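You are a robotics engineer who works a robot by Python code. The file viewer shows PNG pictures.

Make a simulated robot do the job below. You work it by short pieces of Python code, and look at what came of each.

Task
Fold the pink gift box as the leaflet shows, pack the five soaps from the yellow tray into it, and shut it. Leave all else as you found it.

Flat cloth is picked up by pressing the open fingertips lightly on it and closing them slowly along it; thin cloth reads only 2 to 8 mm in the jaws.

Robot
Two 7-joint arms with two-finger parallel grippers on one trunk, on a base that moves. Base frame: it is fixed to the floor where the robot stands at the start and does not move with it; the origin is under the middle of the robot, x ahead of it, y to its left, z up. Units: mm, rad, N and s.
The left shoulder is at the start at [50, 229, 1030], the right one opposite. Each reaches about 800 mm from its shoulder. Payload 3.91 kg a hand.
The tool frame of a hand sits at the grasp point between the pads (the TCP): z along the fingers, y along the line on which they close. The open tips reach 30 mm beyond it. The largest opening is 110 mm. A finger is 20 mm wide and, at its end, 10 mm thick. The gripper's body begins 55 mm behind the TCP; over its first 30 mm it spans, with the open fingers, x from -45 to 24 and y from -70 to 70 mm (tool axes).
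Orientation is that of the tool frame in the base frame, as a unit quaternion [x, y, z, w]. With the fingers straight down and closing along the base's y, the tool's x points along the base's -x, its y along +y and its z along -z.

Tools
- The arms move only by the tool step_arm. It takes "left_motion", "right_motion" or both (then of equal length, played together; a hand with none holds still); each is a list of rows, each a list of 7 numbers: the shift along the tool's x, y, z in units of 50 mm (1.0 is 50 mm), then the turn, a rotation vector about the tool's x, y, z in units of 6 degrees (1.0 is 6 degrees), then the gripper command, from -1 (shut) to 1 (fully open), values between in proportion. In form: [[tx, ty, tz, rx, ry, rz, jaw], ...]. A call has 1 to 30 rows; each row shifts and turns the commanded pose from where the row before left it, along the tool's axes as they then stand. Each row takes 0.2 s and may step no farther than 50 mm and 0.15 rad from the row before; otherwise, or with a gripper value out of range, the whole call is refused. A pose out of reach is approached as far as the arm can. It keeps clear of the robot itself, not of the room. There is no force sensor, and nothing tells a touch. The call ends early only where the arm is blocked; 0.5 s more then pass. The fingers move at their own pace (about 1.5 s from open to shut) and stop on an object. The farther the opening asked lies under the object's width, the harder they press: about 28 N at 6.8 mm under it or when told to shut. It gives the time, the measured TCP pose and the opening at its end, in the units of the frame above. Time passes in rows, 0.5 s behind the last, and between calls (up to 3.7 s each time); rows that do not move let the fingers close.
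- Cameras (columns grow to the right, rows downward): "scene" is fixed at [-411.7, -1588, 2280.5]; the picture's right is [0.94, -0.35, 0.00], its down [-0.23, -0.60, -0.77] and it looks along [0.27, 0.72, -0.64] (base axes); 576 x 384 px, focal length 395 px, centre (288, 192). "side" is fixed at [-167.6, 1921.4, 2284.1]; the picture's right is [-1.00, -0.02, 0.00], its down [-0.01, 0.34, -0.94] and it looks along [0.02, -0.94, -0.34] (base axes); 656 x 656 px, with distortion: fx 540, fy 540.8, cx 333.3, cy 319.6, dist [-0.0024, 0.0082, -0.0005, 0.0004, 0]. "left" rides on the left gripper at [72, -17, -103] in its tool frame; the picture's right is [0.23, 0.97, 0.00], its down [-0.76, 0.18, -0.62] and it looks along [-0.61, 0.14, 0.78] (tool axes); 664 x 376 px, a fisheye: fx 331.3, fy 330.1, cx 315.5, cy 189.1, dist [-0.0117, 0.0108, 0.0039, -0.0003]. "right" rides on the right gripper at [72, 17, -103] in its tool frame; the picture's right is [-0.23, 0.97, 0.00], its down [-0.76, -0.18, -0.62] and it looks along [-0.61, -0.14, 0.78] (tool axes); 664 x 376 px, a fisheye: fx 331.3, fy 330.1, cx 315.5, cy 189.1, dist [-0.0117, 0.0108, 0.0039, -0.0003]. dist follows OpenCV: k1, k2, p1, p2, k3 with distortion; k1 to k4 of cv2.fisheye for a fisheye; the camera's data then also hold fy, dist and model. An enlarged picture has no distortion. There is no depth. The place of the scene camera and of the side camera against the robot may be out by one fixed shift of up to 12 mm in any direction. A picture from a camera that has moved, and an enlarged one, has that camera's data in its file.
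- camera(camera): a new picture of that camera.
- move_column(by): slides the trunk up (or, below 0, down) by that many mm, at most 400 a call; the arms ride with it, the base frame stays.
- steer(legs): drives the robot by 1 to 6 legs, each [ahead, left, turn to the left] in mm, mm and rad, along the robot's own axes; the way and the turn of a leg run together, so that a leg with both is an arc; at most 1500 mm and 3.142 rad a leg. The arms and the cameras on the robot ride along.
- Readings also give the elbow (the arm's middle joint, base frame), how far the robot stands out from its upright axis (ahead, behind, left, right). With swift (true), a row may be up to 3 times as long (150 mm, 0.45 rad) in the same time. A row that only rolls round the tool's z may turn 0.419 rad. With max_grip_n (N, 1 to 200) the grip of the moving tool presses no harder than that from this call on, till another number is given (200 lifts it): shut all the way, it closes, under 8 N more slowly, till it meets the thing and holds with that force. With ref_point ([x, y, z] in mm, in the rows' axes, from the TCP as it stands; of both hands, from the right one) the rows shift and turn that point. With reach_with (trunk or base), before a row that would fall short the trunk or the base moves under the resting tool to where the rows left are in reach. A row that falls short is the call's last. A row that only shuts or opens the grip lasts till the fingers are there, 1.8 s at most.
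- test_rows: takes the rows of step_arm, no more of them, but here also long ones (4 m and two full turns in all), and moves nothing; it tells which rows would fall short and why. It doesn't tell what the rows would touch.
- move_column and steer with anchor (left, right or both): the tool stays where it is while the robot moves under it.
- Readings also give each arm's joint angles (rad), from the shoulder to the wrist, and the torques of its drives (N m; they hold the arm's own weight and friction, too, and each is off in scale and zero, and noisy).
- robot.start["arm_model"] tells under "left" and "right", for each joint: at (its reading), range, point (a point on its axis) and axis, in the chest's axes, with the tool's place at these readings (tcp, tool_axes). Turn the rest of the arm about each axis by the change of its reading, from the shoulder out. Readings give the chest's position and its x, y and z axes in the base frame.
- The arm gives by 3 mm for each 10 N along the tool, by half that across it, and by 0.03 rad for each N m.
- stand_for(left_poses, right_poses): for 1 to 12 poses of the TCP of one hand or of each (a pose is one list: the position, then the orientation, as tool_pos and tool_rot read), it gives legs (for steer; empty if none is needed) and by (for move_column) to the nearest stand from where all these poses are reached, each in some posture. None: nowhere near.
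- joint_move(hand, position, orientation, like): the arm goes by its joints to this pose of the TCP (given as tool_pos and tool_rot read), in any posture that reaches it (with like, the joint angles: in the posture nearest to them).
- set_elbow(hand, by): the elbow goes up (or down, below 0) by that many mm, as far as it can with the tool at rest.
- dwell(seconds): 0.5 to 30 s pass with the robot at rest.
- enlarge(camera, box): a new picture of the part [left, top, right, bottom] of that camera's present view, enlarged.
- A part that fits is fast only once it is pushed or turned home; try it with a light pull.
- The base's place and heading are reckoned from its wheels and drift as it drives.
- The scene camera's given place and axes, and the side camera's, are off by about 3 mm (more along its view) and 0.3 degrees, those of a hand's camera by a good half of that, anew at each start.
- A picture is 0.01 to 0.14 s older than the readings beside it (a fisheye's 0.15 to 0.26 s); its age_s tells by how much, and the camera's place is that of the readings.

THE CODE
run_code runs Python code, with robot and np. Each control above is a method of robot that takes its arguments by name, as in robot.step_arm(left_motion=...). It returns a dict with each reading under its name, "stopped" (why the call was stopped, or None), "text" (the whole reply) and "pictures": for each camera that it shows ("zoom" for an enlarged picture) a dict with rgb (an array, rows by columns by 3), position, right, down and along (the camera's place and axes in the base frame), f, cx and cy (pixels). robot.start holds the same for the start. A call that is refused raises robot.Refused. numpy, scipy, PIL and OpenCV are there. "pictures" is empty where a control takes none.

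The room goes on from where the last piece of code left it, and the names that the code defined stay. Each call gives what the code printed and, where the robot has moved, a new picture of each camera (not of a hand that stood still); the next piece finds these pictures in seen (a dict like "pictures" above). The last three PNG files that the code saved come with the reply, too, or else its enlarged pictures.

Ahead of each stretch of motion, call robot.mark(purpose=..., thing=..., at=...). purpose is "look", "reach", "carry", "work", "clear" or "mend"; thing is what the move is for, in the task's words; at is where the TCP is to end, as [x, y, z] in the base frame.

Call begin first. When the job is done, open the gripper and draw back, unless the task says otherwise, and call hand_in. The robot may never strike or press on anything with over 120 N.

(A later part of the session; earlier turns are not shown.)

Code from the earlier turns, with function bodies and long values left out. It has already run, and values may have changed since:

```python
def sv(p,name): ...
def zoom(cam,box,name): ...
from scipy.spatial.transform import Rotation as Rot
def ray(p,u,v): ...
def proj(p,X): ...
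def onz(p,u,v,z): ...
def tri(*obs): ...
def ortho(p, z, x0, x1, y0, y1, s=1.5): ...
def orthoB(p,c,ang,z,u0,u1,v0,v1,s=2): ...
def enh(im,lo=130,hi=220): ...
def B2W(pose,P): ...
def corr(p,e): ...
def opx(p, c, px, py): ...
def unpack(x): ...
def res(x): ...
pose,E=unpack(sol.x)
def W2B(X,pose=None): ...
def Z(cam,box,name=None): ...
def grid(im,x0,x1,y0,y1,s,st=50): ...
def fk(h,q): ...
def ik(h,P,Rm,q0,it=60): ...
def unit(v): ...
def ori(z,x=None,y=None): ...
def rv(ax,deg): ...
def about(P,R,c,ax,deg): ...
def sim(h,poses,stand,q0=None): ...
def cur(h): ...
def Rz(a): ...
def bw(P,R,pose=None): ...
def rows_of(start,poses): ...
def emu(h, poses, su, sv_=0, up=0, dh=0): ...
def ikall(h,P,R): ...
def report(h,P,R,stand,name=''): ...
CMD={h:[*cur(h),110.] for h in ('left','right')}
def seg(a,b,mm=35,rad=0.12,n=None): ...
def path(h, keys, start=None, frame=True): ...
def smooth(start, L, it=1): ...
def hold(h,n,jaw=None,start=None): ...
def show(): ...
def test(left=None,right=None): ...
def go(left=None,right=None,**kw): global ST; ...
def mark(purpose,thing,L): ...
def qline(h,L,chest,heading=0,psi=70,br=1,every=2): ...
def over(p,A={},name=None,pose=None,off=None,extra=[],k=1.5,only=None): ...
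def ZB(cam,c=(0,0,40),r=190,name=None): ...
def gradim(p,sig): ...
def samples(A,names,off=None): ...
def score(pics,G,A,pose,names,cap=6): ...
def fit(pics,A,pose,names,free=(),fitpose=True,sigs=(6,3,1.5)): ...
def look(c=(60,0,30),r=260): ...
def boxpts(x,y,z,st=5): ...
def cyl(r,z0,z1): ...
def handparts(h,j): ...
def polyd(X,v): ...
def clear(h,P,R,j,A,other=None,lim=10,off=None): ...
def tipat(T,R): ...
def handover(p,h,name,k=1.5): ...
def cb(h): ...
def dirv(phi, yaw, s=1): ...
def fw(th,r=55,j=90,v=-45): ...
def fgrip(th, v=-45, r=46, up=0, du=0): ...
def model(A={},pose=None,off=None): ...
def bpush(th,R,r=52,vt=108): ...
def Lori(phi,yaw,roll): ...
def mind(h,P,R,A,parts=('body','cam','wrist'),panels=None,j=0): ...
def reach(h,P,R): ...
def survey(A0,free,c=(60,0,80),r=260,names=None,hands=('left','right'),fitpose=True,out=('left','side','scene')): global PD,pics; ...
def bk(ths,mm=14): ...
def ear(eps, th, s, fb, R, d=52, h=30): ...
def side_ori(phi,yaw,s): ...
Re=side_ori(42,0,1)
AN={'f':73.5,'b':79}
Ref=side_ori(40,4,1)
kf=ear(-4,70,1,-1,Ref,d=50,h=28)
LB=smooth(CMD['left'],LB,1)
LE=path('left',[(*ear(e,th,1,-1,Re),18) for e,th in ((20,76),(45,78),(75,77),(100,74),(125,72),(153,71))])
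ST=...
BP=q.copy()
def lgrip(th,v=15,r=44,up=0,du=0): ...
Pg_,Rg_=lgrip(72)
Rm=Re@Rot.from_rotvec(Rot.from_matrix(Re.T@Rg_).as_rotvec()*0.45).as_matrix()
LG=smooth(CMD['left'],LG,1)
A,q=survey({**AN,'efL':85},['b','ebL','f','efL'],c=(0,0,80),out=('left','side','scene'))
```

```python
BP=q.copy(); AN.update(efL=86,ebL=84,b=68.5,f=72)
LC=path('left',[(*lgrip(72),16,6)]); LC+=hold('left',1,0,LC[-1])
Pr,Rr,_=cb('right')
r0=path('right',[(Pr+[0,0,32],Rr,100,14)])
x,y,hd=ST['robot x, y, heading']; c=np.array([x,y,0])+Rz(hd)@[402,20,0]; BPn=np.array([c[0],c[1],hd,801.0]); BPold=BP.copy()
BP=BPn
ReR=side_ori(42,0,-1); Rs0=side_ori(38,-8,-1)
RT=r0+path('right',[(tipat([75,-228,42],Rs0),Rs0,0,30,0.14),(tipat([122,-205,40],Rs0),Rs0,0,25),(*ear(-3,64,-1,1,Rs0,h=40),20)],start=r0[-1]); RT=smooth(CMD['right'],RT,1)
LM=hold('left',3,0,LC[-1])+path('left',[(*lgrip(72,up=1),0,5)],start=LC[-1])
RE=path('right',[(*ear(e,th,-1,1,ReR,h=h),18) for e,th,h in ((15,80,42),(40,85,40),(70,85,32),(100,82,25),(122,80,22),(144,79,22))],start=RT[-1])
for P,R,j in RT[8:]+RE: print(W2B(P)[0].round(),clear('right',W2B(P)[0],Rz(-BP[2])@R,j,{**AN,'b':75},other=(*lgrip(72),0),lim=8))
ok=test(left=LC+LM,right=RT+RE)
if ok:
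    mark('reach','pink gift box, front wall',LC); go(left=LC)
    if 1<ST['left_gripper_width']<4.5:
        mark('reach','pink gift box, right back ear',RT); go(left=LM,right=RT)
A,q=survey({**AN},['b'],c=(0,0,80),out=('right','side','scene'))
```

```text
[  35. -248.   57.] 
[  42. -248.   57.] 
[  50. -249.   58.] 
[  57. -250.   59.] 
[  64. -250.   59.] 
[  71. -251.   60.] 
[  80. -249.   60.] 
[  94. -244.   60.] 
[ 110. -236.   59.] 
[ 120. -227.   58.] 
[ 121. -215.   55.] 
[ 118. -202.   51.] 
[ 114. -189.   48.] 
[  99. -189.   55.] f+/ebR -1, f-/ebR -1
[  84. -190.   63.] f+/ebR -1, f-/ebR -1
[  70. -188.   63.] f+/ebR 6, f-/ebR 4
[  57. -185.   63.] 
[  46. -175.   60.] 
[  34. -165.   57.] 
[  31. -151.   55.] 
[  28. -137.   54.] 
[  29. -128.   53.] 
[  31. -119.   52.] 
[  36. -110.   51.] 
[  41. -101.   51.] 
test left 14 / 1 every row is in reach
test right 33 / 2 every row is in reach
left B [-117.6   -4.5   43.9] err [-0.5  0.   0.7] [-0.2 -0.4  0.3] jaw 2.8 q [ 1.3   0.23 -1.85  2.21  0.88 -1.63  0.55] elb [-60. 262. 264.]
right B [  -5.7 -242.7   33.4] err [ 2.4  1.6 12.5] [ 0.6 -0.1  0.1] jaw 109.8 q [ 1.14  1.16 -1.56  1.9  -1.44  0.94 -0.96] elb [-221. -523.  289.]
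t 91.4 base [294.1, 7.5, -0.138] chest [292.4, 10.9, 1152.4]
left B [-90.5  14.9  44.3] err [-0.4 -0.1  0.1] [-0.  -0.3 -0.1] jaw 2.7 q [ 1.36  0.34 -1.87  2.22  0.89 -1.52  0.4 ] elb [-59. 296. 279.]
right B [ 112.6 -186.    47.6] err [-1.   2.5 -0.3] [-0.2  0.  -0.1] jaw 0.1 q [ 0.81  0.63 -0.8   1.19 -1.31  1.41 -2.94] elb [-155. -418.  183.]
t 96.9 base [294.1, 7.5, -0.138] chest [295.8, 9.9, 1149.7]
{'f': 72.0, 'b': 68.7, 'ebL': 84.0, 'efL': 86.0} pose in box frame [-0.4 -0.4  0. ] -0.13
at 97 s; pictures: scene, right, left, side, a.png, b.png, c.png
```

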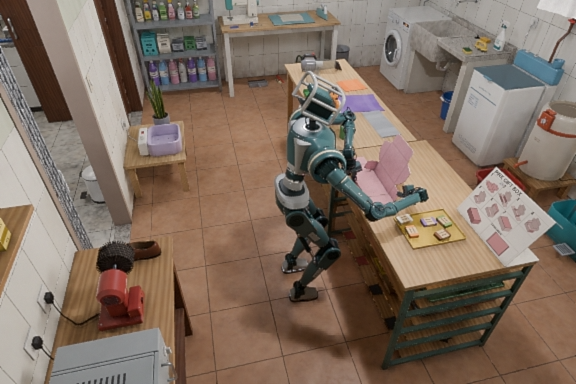

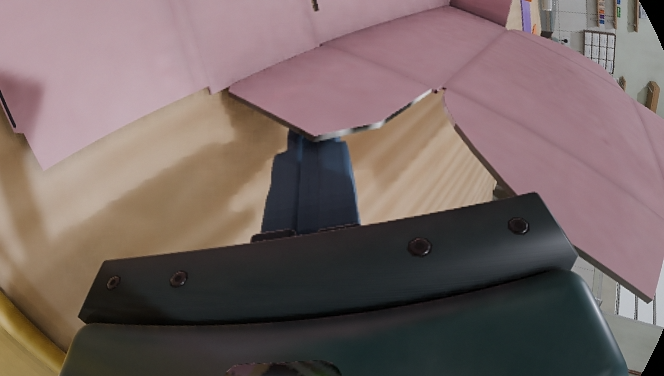

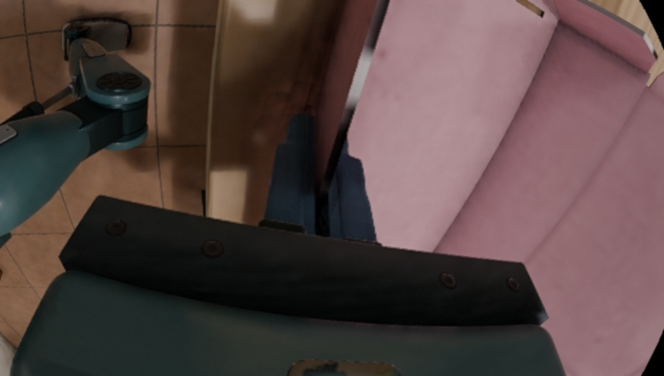

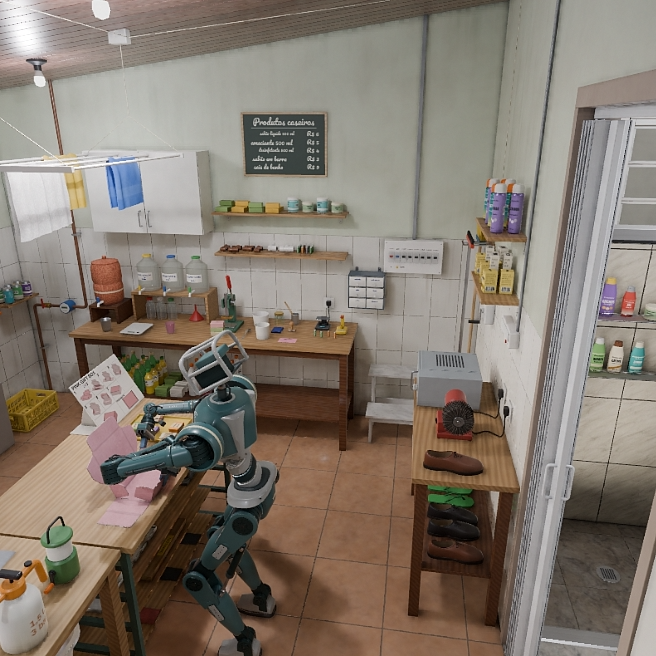

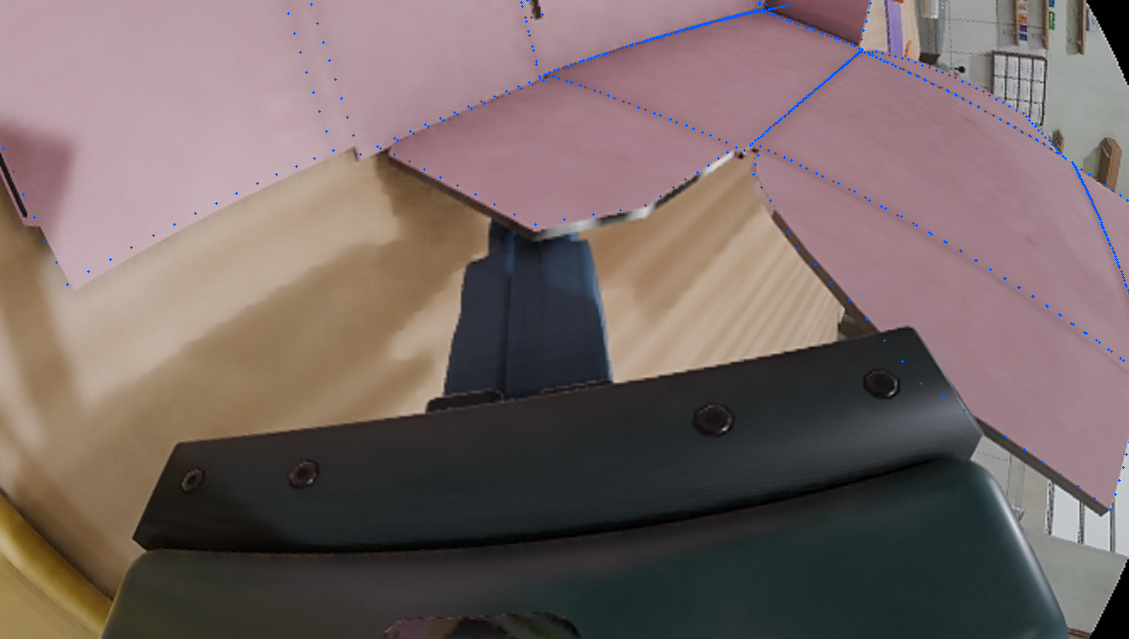

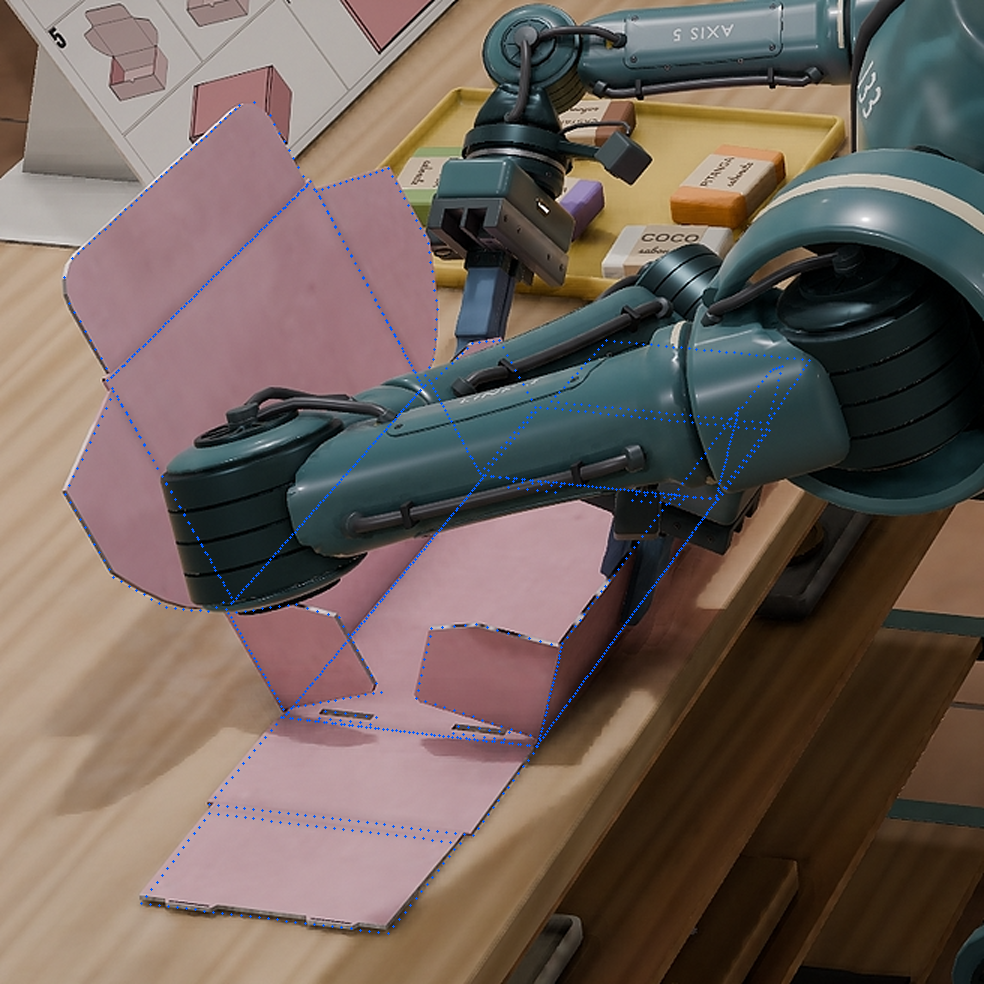

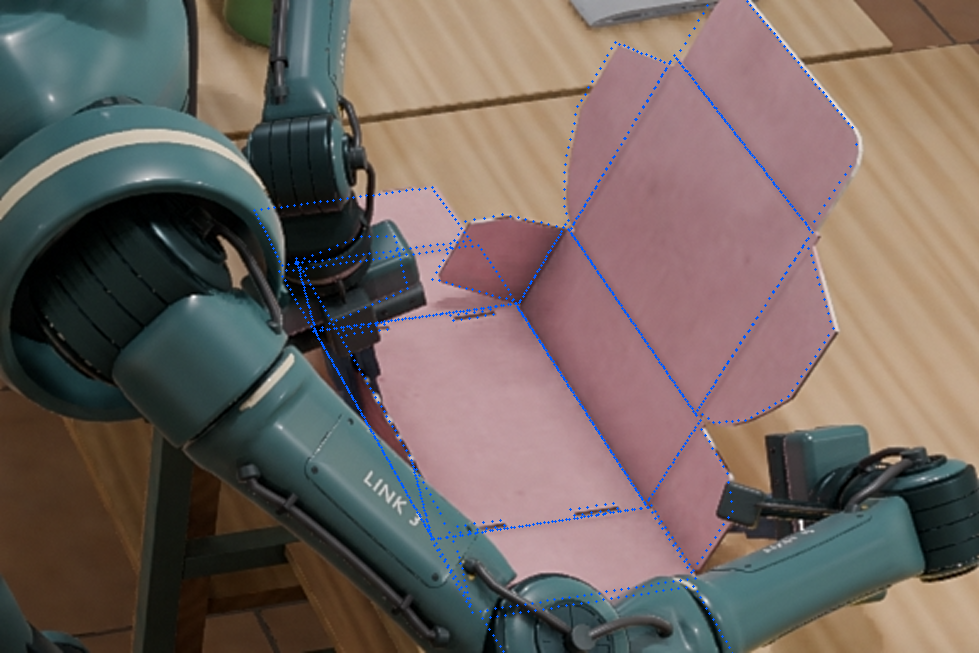

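```python
RE=path('right',[(*ear(e,th,-1,1,ReR,h=h),18) for e,th,h in ((15,80,42),(40,85,40),(70,85,32),(100,82,25),(122,80,22),(146,79,22))])
if test(right=RE):
    mark('work','pink gift box, right back ear',RE); go(right=RE); ST=robot.dwell(seconds=2.5)
A,q=survey({**AN,'b':78,'ebR':144},['b','ebR'],c=(0,0,80),out=('right','left','scene'))
```

```text
test right 12 / 1 every row is in reach
left B [-89.5  16.5  44.8] err [0.6 1.5 0.6] [ 0.1 -0.2  1.5] jaw 3.0 q [ 1.36  0.34 -1.86  2.21  0.9  -1.54  0.42] elb [-61. 298. 283.]
right B [  42.9 -100.4   50.9] err [ 0.6 -0.4  0.4] [ 0.1 -0.  -0.1] jaw 0.1 q [ 0.66  0.7  -0.88  1.71 -1.56  1.11 -2.52] elb [-189. -432.  160.]
t 99.7 base [294.1, 7.5, -0.138] chest [295.8, 9.9, 1149.8]
{'f': 72.0, 'b': 75.3, 'ebL': 84.0, 'efL': 86.0, 'ebR': 133.8} pose in box frame [1.  6.6 0. ] 3.35
at 102 s; pictures: scene, right, side, a.png, b.png, c.png
```

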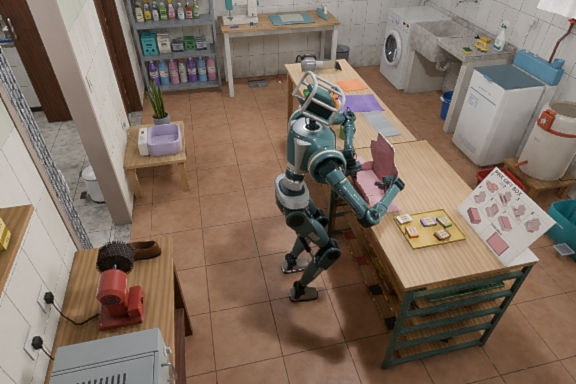

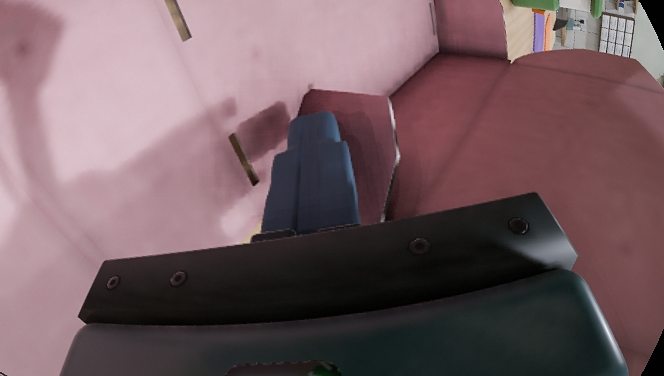

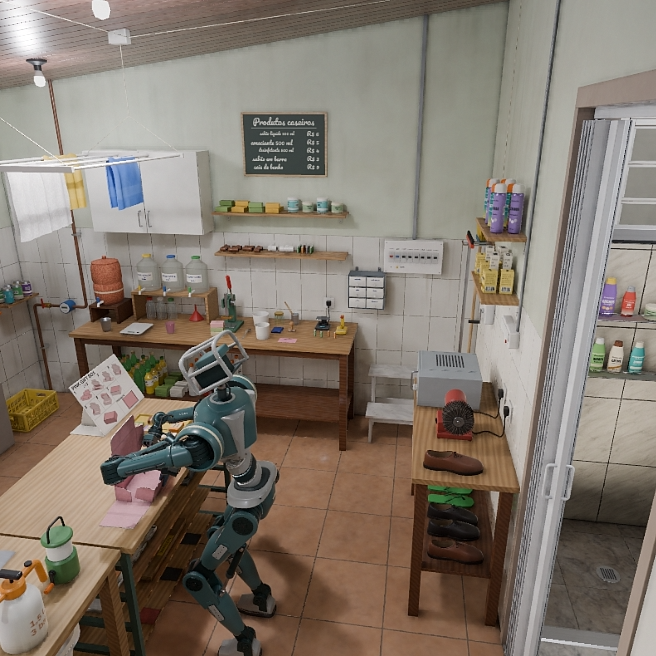

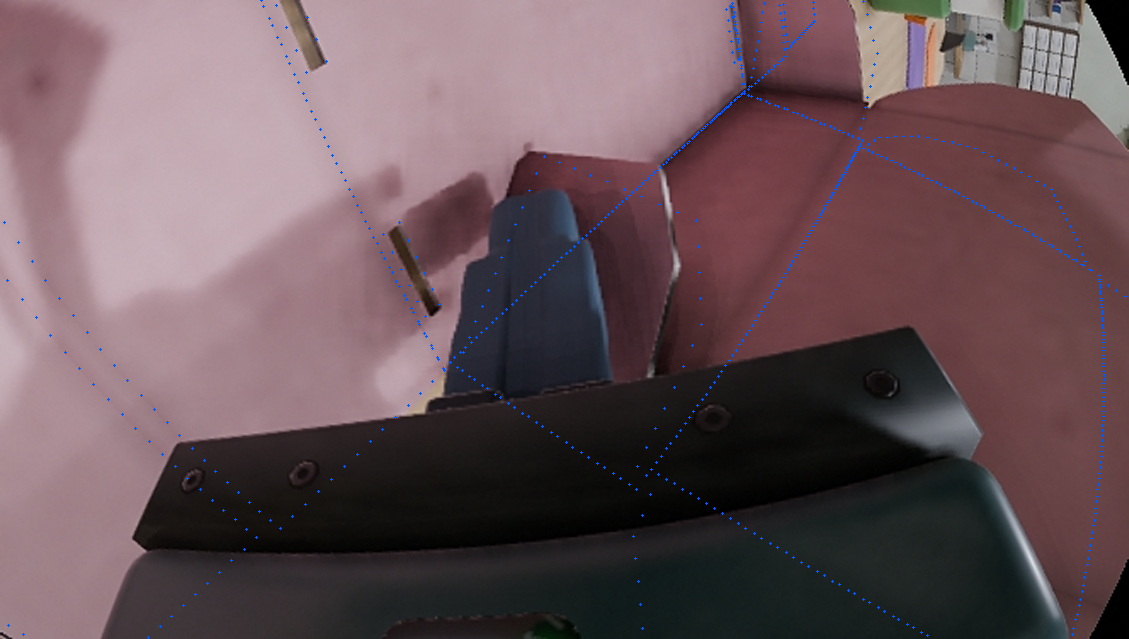

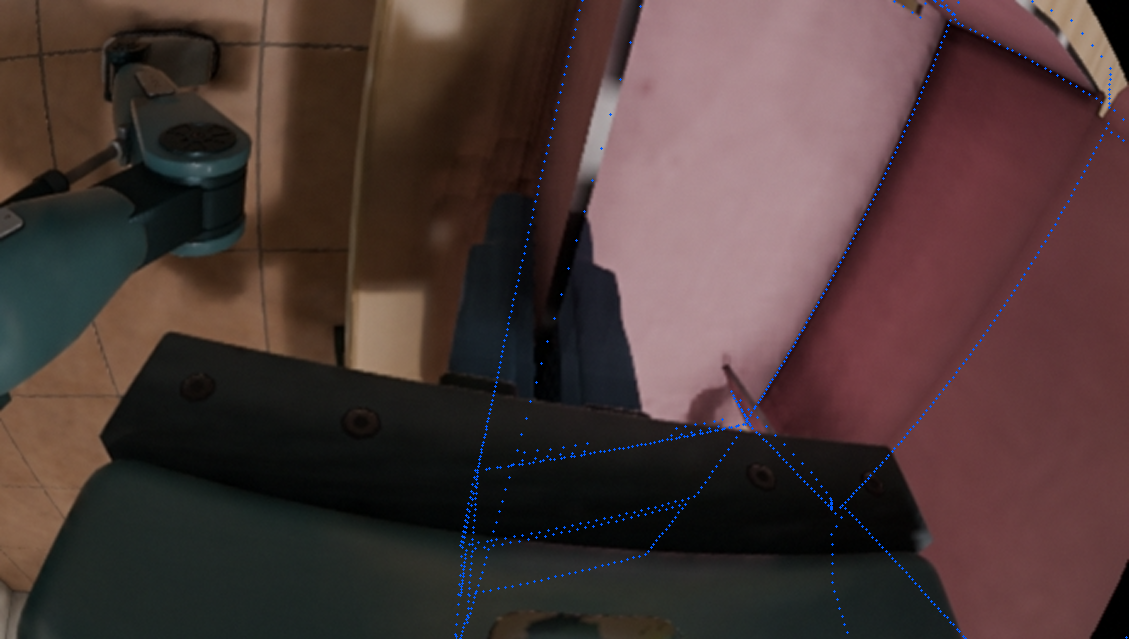

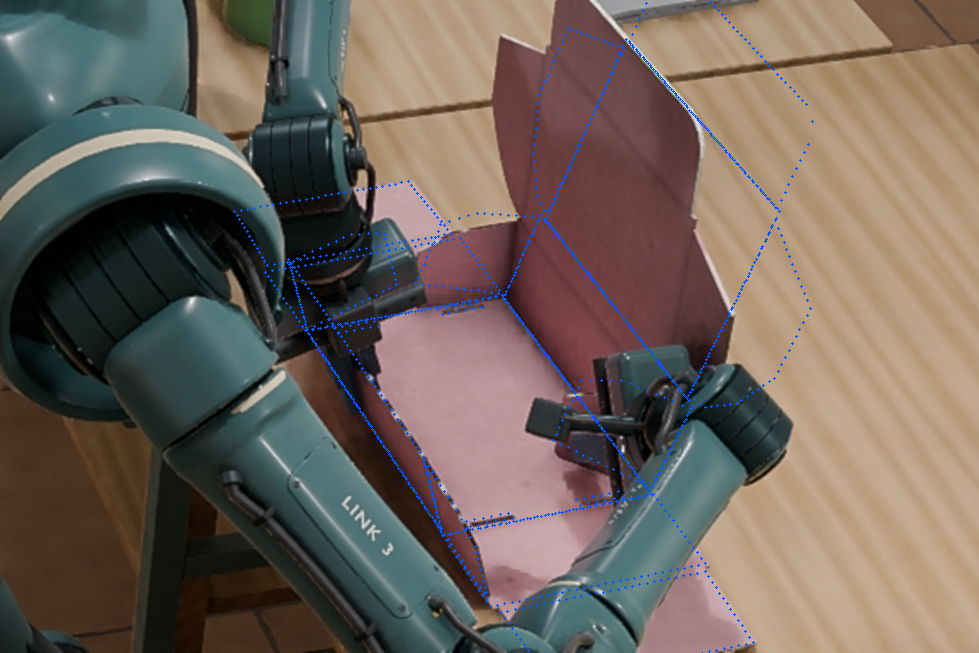

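```python
BPk=BP.copy(); BP=q.copy()
A,q=survey({**AN,'b':91,'ebR':130},['b','ebR','ebL'],c=(0,0,80),out=('right','left','scene'))
BP=q.copy(); P,R,_=cb('right'); print(P+30*R[:,2], ear(A['ebR'],A['b'],-1,1,R,h=30)[0]+30*R[:,2])
```

```text
{'f': 72.0, 'b': 92.3, 'ebL': 86.0, 'efL': 86.0, 'ebR': 140.2} pose in box frame [0.2 0.3 0. ] -0.1
[ 36.2  -86.71  30.46] [ 31.7  -82.69  29.66]
at 102 s; pictures: a.png, b.png, c.png
```

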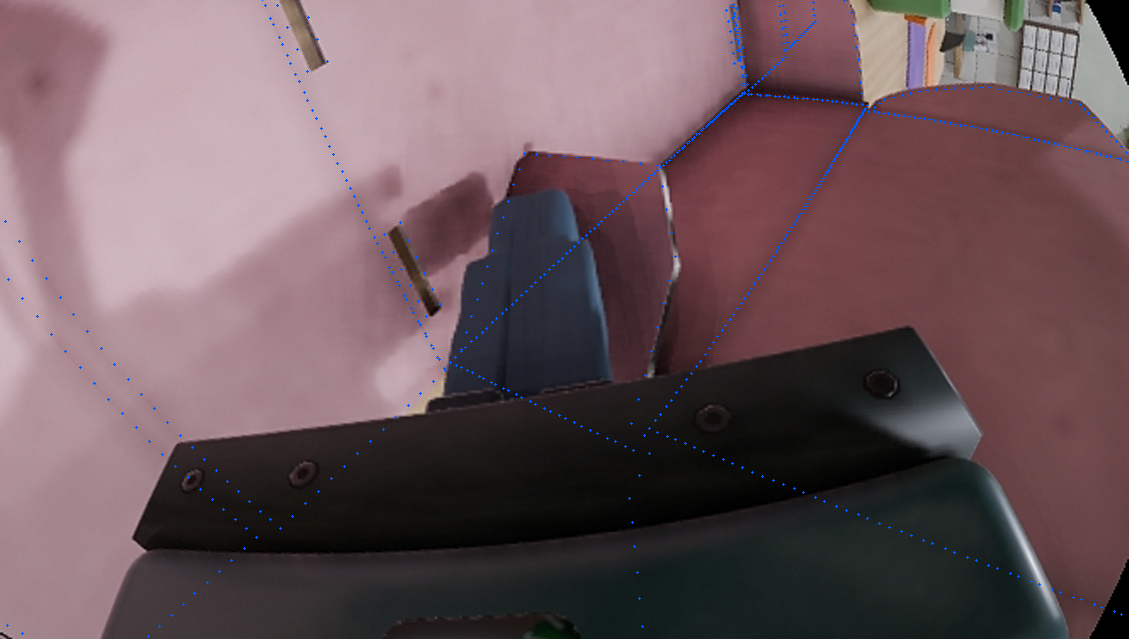

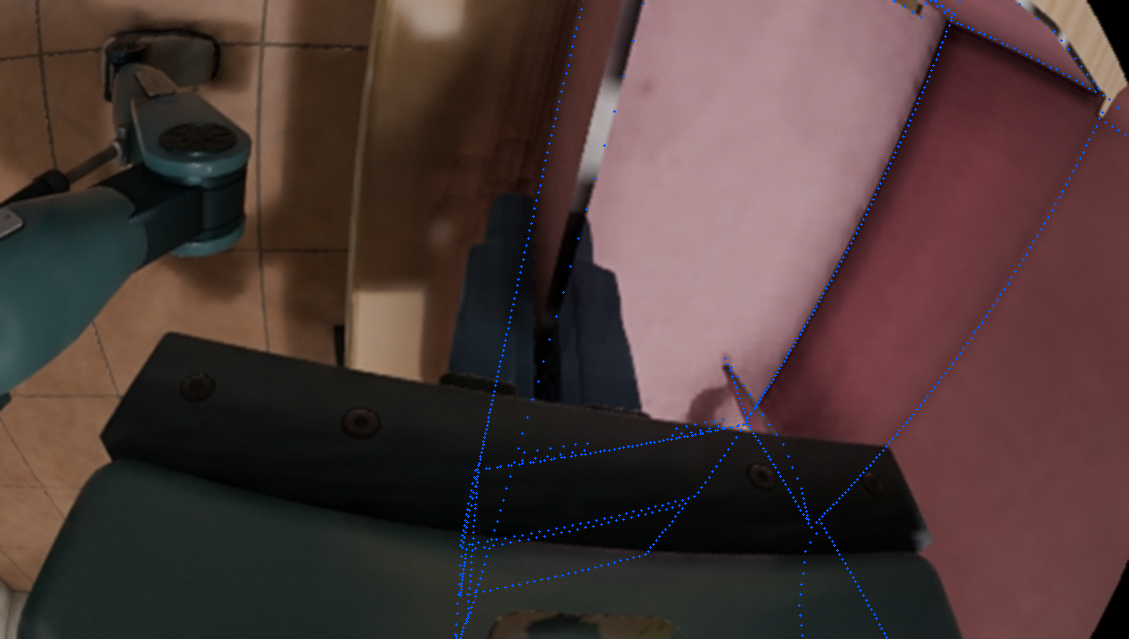

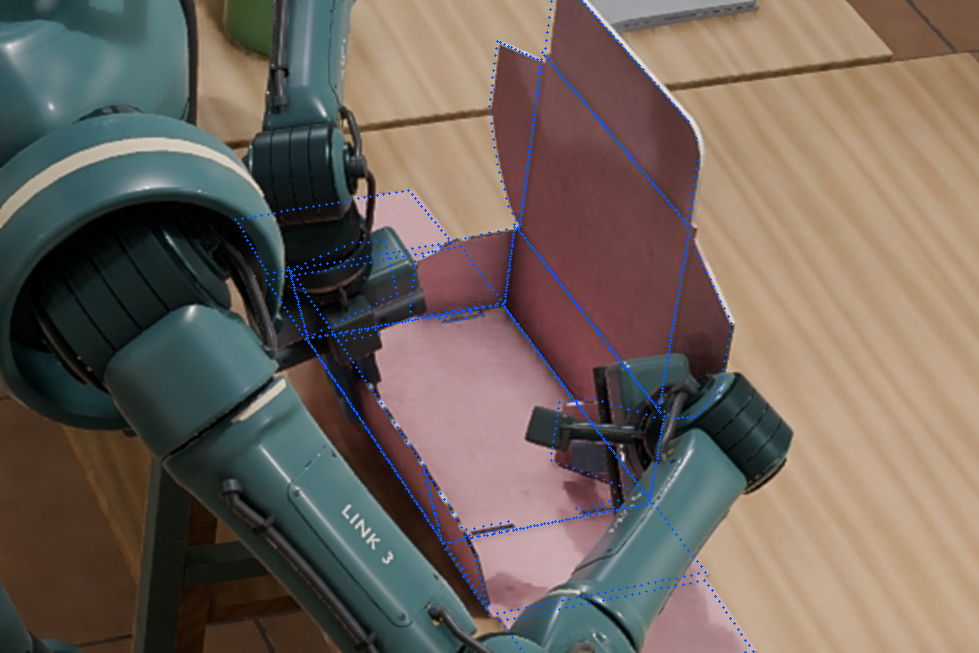

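```python
BP=BPk.copy()
RefR=side_ori(40,4,-1)
kf=ear(-6,70,-1,-1,RefR,d=50,h=28)
RB=path('right',[(*ear(118,88,-1,1,ReR,h=29),20),(*ear(80,88,-1,1,ReR,h=30),22),(tipat([-10,-185,36],ReR),ReR,0,35),(tipat([-70,-212,36],RefR),RefR,0,35),(tipat([-114,-200,32],RefR),RefR,0,30),(*kf,20)])
RB=smooth(CMD['right'],RB,1)
RE=path('right',[(*ear(e,72,-1,-1,ReR,h=30),18) for e in (20,45,75,100,125,149)],start=RB[-1])
for P,R,j in (RB+RE)[6::2]: print(W2B(P)[0].round(),clear('right',W2B(P)[0],Rz(-BP[2])@R,j,{**AN,'b':82,'ebR':80,'efR':0},other=(*lgrip(72),0),lim=8))
if test(right=RB+RE):
    mark('work','pink gift box, right front ear',RE); go(right=RB+RE); ST=robot.dwell(seconds=2.5)
A,q=survey({**AN,'b':81,'ebR':80,'efR':146},['b','ebR','efR'],c=(0,0,80),out=('right','left','scene'))
```

```text
[ -41. -221.   56.] 
[ -94. -229.   53.] 
[-113. -210.   48.] 
[-106. -185.   40.] f+/efR 0, f-/efR 4
[ -82. -190.   51.] f+/efR -1, f-/efR -1
[ -61. -183.   58.] 
[ -41. -160.   65.] 
[ -36. -136.   66.] 
[ -39. -115.   65.] 
[-51. -97.  61.] 
test right 25 / 1 every row is in reach
left B [-91.2  14.8  44.1] err [-1.1 -0.2 -0.1] [-0.2 -0.   0.2] jaw 2.7 q [ 1.36  0.34 -1.87  2.22  0.89 -1.52  0.4 ] elb [-61. 298. 283.]
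right B [-51.3 -96.2  61. ] err [ 0.   1.2 -0.2] [-0.2 -0.3  0.1] jaw 0.1 q [ 0.48  0.85 -0.85  2.09 -1.69  1.03 -2.32] elb [-241. -469.  165.]
t 107.6 base [294.1, 7.5, -0.138] chest [295.8, 10.0, 1149.7]
{'f': 72.0, 'b': 76.8, 'ebL': 84.0, 'efL': 86.0, 'ebR': 84.8, 'efR': 147.7} pose in box frame [-0.1  0.5  0. ] -0.02
at 110 s; pictures: scene, right, side, a.png, b.png, c.png
```

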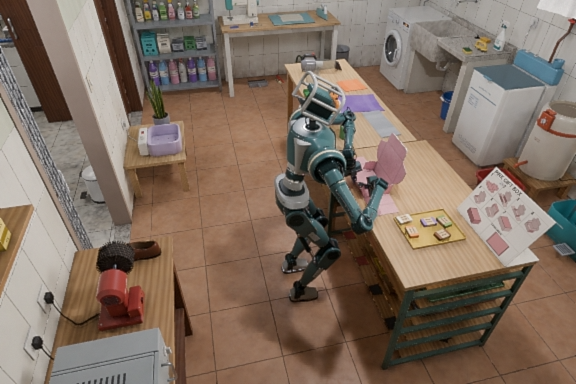

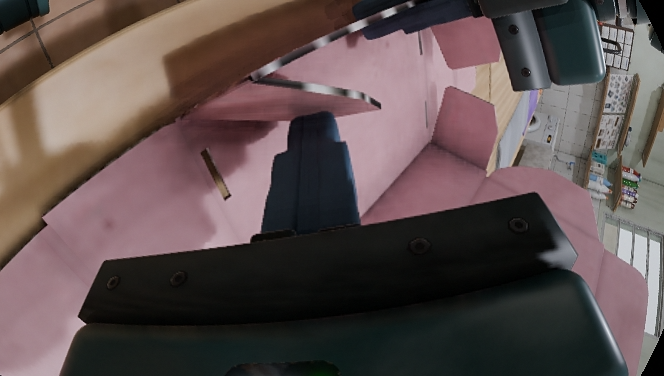

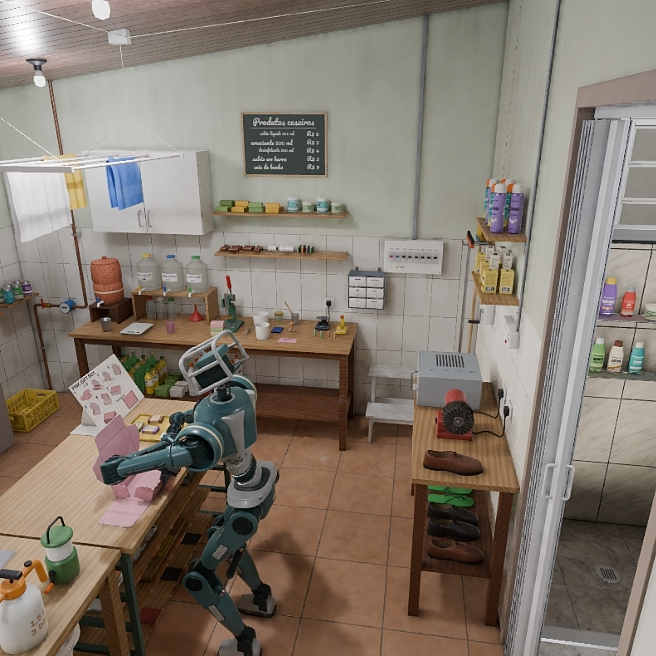

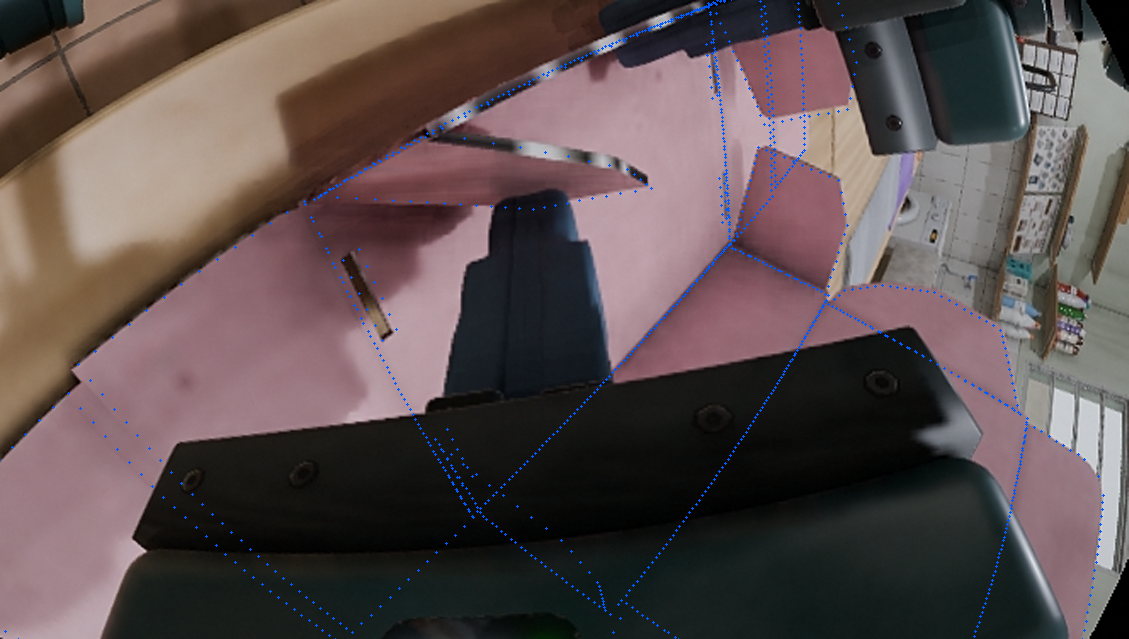

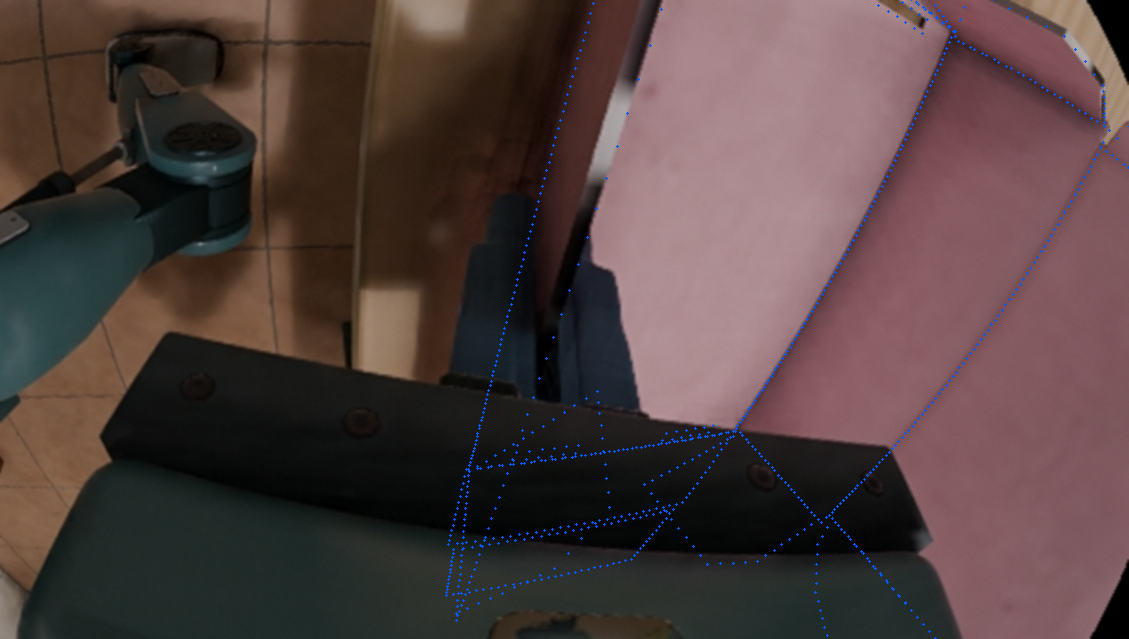

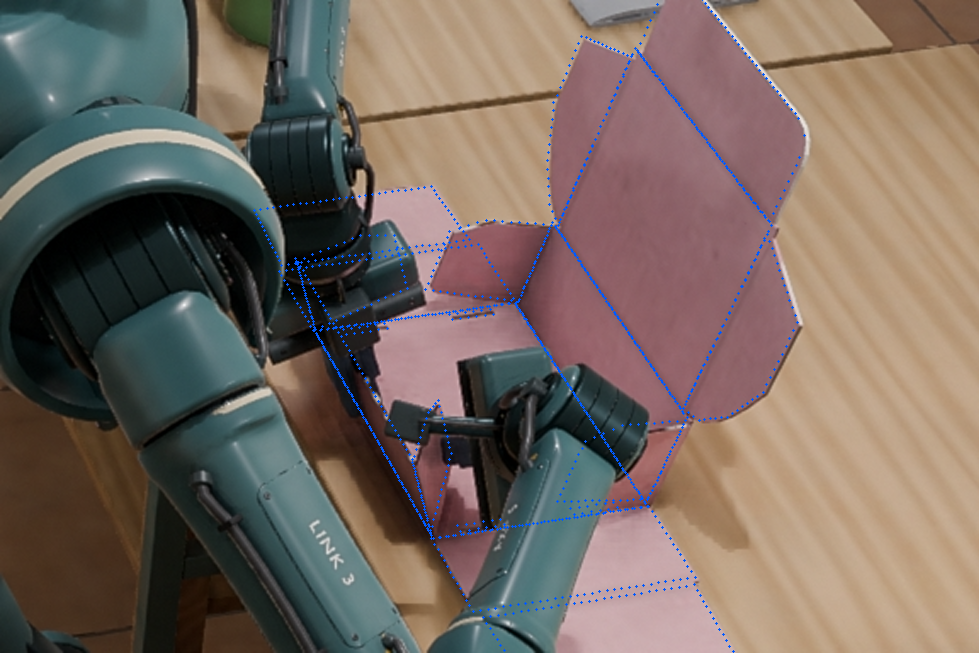

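```python
AN.update(b=77,ebR=82,efR=85)
BP0=np.array([pose[0],pose[1],pose[2],800.0])
print('tray corners',W2B(B2W(BP0,[[42,-282,15],[62,-515,15],[333,-262,15]])))
def chain(o,a):
    m=(a-o)/2; r=np.radians
    Mh=np.array([117,1.4])+74*np.array([np.cos(r(o)),np.sin(r(o))]); Ih=Mh+7*np.array([np.cos(r(o+m)),np.sin(r(o+m))])
    return Ih,np.array([np.cos(r(a)),np.sin(r(a))]),np.array([np.sin(r(a)),-np.cos(r(a))])
def sp(s,u,T,phi,j):
    R=side_ori(phi,0,s); return tipat([u,s*T[0],T[1]],R),R,j
def sideA(s,u,o,a,phi=40,j=0,d=52):
    Ih,e,n=chain(o,a); c=Ih+e*d+n*1.4; yp=np.array([-np.sin(np.radians(phi)),np.cos(np.radians(phi))])
    return sp(s,u,c-yp*(j/2+10),phi,j)
def sideB(s,u,a,hO,d=52,gap=0.5,o=90):
    Ih,e,n=chain(o,a); cI=Ih+e*d+n*1.4; cO=np.array([118.4+gap,hO]); j=np.linalg.norm(cI-cO); yp=(cI-cO)/j
    return sp(s,u,(cI+cO)/2,np.degrees(np.arctan2(-yp[0],yp[1])),j)
def angs(s,o,a): n='L' if s>0 else 'R'; return {'o'+n:o,'m'+n:(a-o)/2,'i'+n:(a-o)/2}
SEQ=[(25,25,sideA(-1,-35,25,25)),(45,45,sideA(-1,-30,45,45)),(70,70,sideA(-1,-25,70,70,j=10)),(91,91,sideA(-1,-25,91,91,j=30)),(91,110,sideA(-1,-25,91,110,j=50)),
     (90,130,sideB(-1,-22,130,68,gap=3)),(90,155,sideB(-1,-18,155,52,gap=2)),(90,180,sideB(-1,-14,180,38)),(90,210,sideB(-1,-10,210,25)),(90,240,sideB(-1,-10,240,22)),(90,262,sideB(-1,-10,262,23))]
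for o,a,k in SEQ:
    f=72 if o<80 else 90
    print(o,a,k[0].round(),round(np.degrees(np.arcsin(-k[1][2,2]))),round(k[2]),clear('right',*k,{**AN,**angs(-1,o,a),'f':f,'efR':90,'ebR':90},other=(*lgrip(f),0),lim=8))
Rsc=side_ori(40,0,-1)
RW=path('right',[(*ear(120,72,-1,-1,ReR),22),(*ear(88,72,-1,-1,ReR),25),(tipat([-36,-230,38],Rsc),Rsc,0,35),(tipat([-38,-288,28],Rsc),Rsc,0,30),(tipat([-38,-290,12],Rsc),Rsc,0,16)]); RW=smooth(CMD['right'],RW,1)
RI=path('right',[(tipat([-38,-247,12],Rsc),Rsc,0,16)],start=RW[-1])
RS=path('right',[(*k,25) for o,a,k in SEQ],start=RI[-1])
LU=path('left',[(*lgrip(70,up=52),0,14)])
test(right=RW+RI+RS,left=LU)
```

```text
tray corners [[  11.47 -301.42   14.  ]
 [  13.66 -535.26   14.  ]
 [ 303.15 -303.65   14.  ]]
25 25 [ -35. -268.   68.] 40 0 f+/iR -1, f-/iR 5
45 45 [ -30. -241.  106.] 40 0 f+/iR 0
70 70 [ -25. -196.  134.] 40 10 f+/iR 0
91 91 [ -25. -155.  135.] 40 30 f+/iR 0
91 110 [ -25. -143.  124.] 40 50 f+/iR 0
90 130 [ -22. -126.  113.] 36 67 f+/iR 0, f-/efR 6, f-/oR 3
90 155 [ -18. -115.  100.] 46 75 f+/iR 0, f-/efR 5, f-/oR 2
90 180 [ -14. -107.   84.] 53 73 f+/iR 0, f-/efR 4, f-/oR 1
90 210 [ -10. -106.   66.] 62 61 f+/iR 0, f-/efR 4, f-/ebR 7, f-/oR 1
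90 240 [ -10. -110.   56.] 73 37 f+/iR 0, f-/efR 4, f-/ebR 7, f-/oR 1
90 262 [ -10. -113.   54.] 85 18 f+/efR 8, f+/iR 0, f-/efR 4, f-/ebR 7, f-/oR 1
test left 4 / 1 every row is in reach
test right 36 / 2 every row is in reach
at 110 s; pictures: scene, side
```

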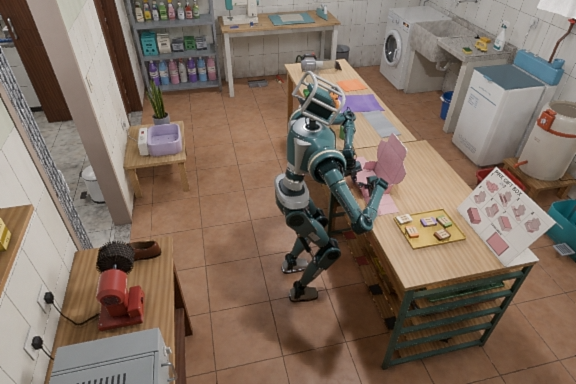

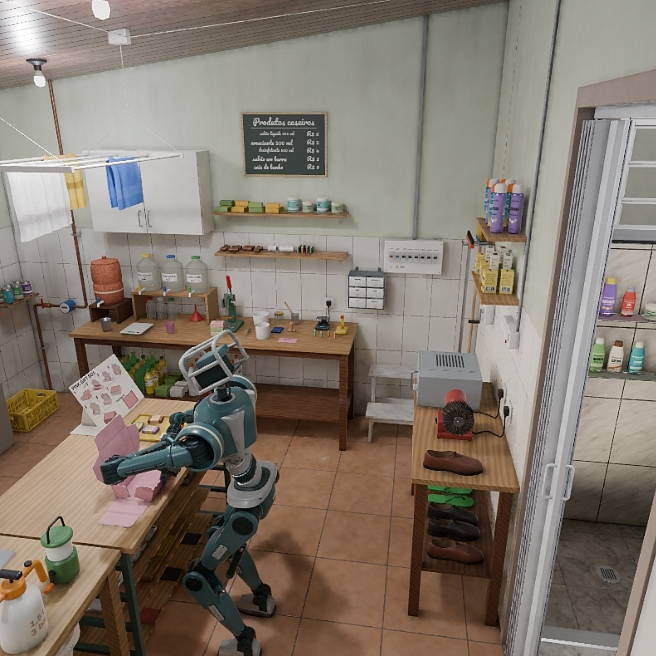

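```python
mark('reach','pink gift box, right side wall',RW); go(right=RW)
mark('work','pink gift box, lift it to get under the side wall',LU); go(left=LU)
A,q=survey({**AN,'f':85,'pitch':15,'up':52},['pitch','up','roll','b','efR','ebR'],c=(0,0,100),out=('right','side','scene'))
print(model(A)['iR'])
```

```text
left B [-91.   14.6  44.3] err [-0.9 -0.4  0.1] [-0.2 -0.   0.2] jaw 2.7 q [ 1.36  0.34 -1.87  2.22  0.89 -1.52  0.4 ] elb [-61. 298. 283.]
right B [ -37.7 -312.9   30.3] err [ 0.3  0.1 -1. ] [-0.3 -0.2 -0. ] jaw 0.1 q [-0.04  0.87 -0.02  1.74 -1.41  1.5  -3.01] elb [-339. -488.  151.]
t 112.9 base [294.1, 7.5, -0.138] chest [295.0, 9.7, 1150.3]
left B [-90.3  14.9  94.3] err [ 1.2 -0.1 -0.4] [ 0.3  0.  -0.1] jaw 2.7 q [ 1.44  0.34 -1.77  2.29  1.   -1.61  0.41] elb [-56. 298. 308.]
right B [ -37.4 -312.5   30.8] err [ 0.6  0.5 -0.5] [-0.3 -0.2 -0. ] jaw 0.1 q [-0.03  0.87 -0.02  1.74 -1.41  1.5  -3.01] elb [-338. -485.  150.]
t 114.1 base [294.1, 7.5, -0.138] chest [295.0, 9.7, 1150.3]
{'f': 85.0, 'b': 69.8, 'ebL': 84.0, 'efL': 86.0, 'ebR': 77.6, 'efR': 94.1, 'pitch': 18.8, 'up': 49.9, 'roll': 1.0} pose in box frame [0.6 0.8 0. ] 0.08
[[ -73.67 -197.95   47.  ]
 [ -70.83 -268.93   44.83]
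 [  62.67 -268.16   -0.54]
 [  65.51 -197.15   -0.3 ]]
at 114 s; pictures: scene, right, left, side, a.png, b.png, c.png
```

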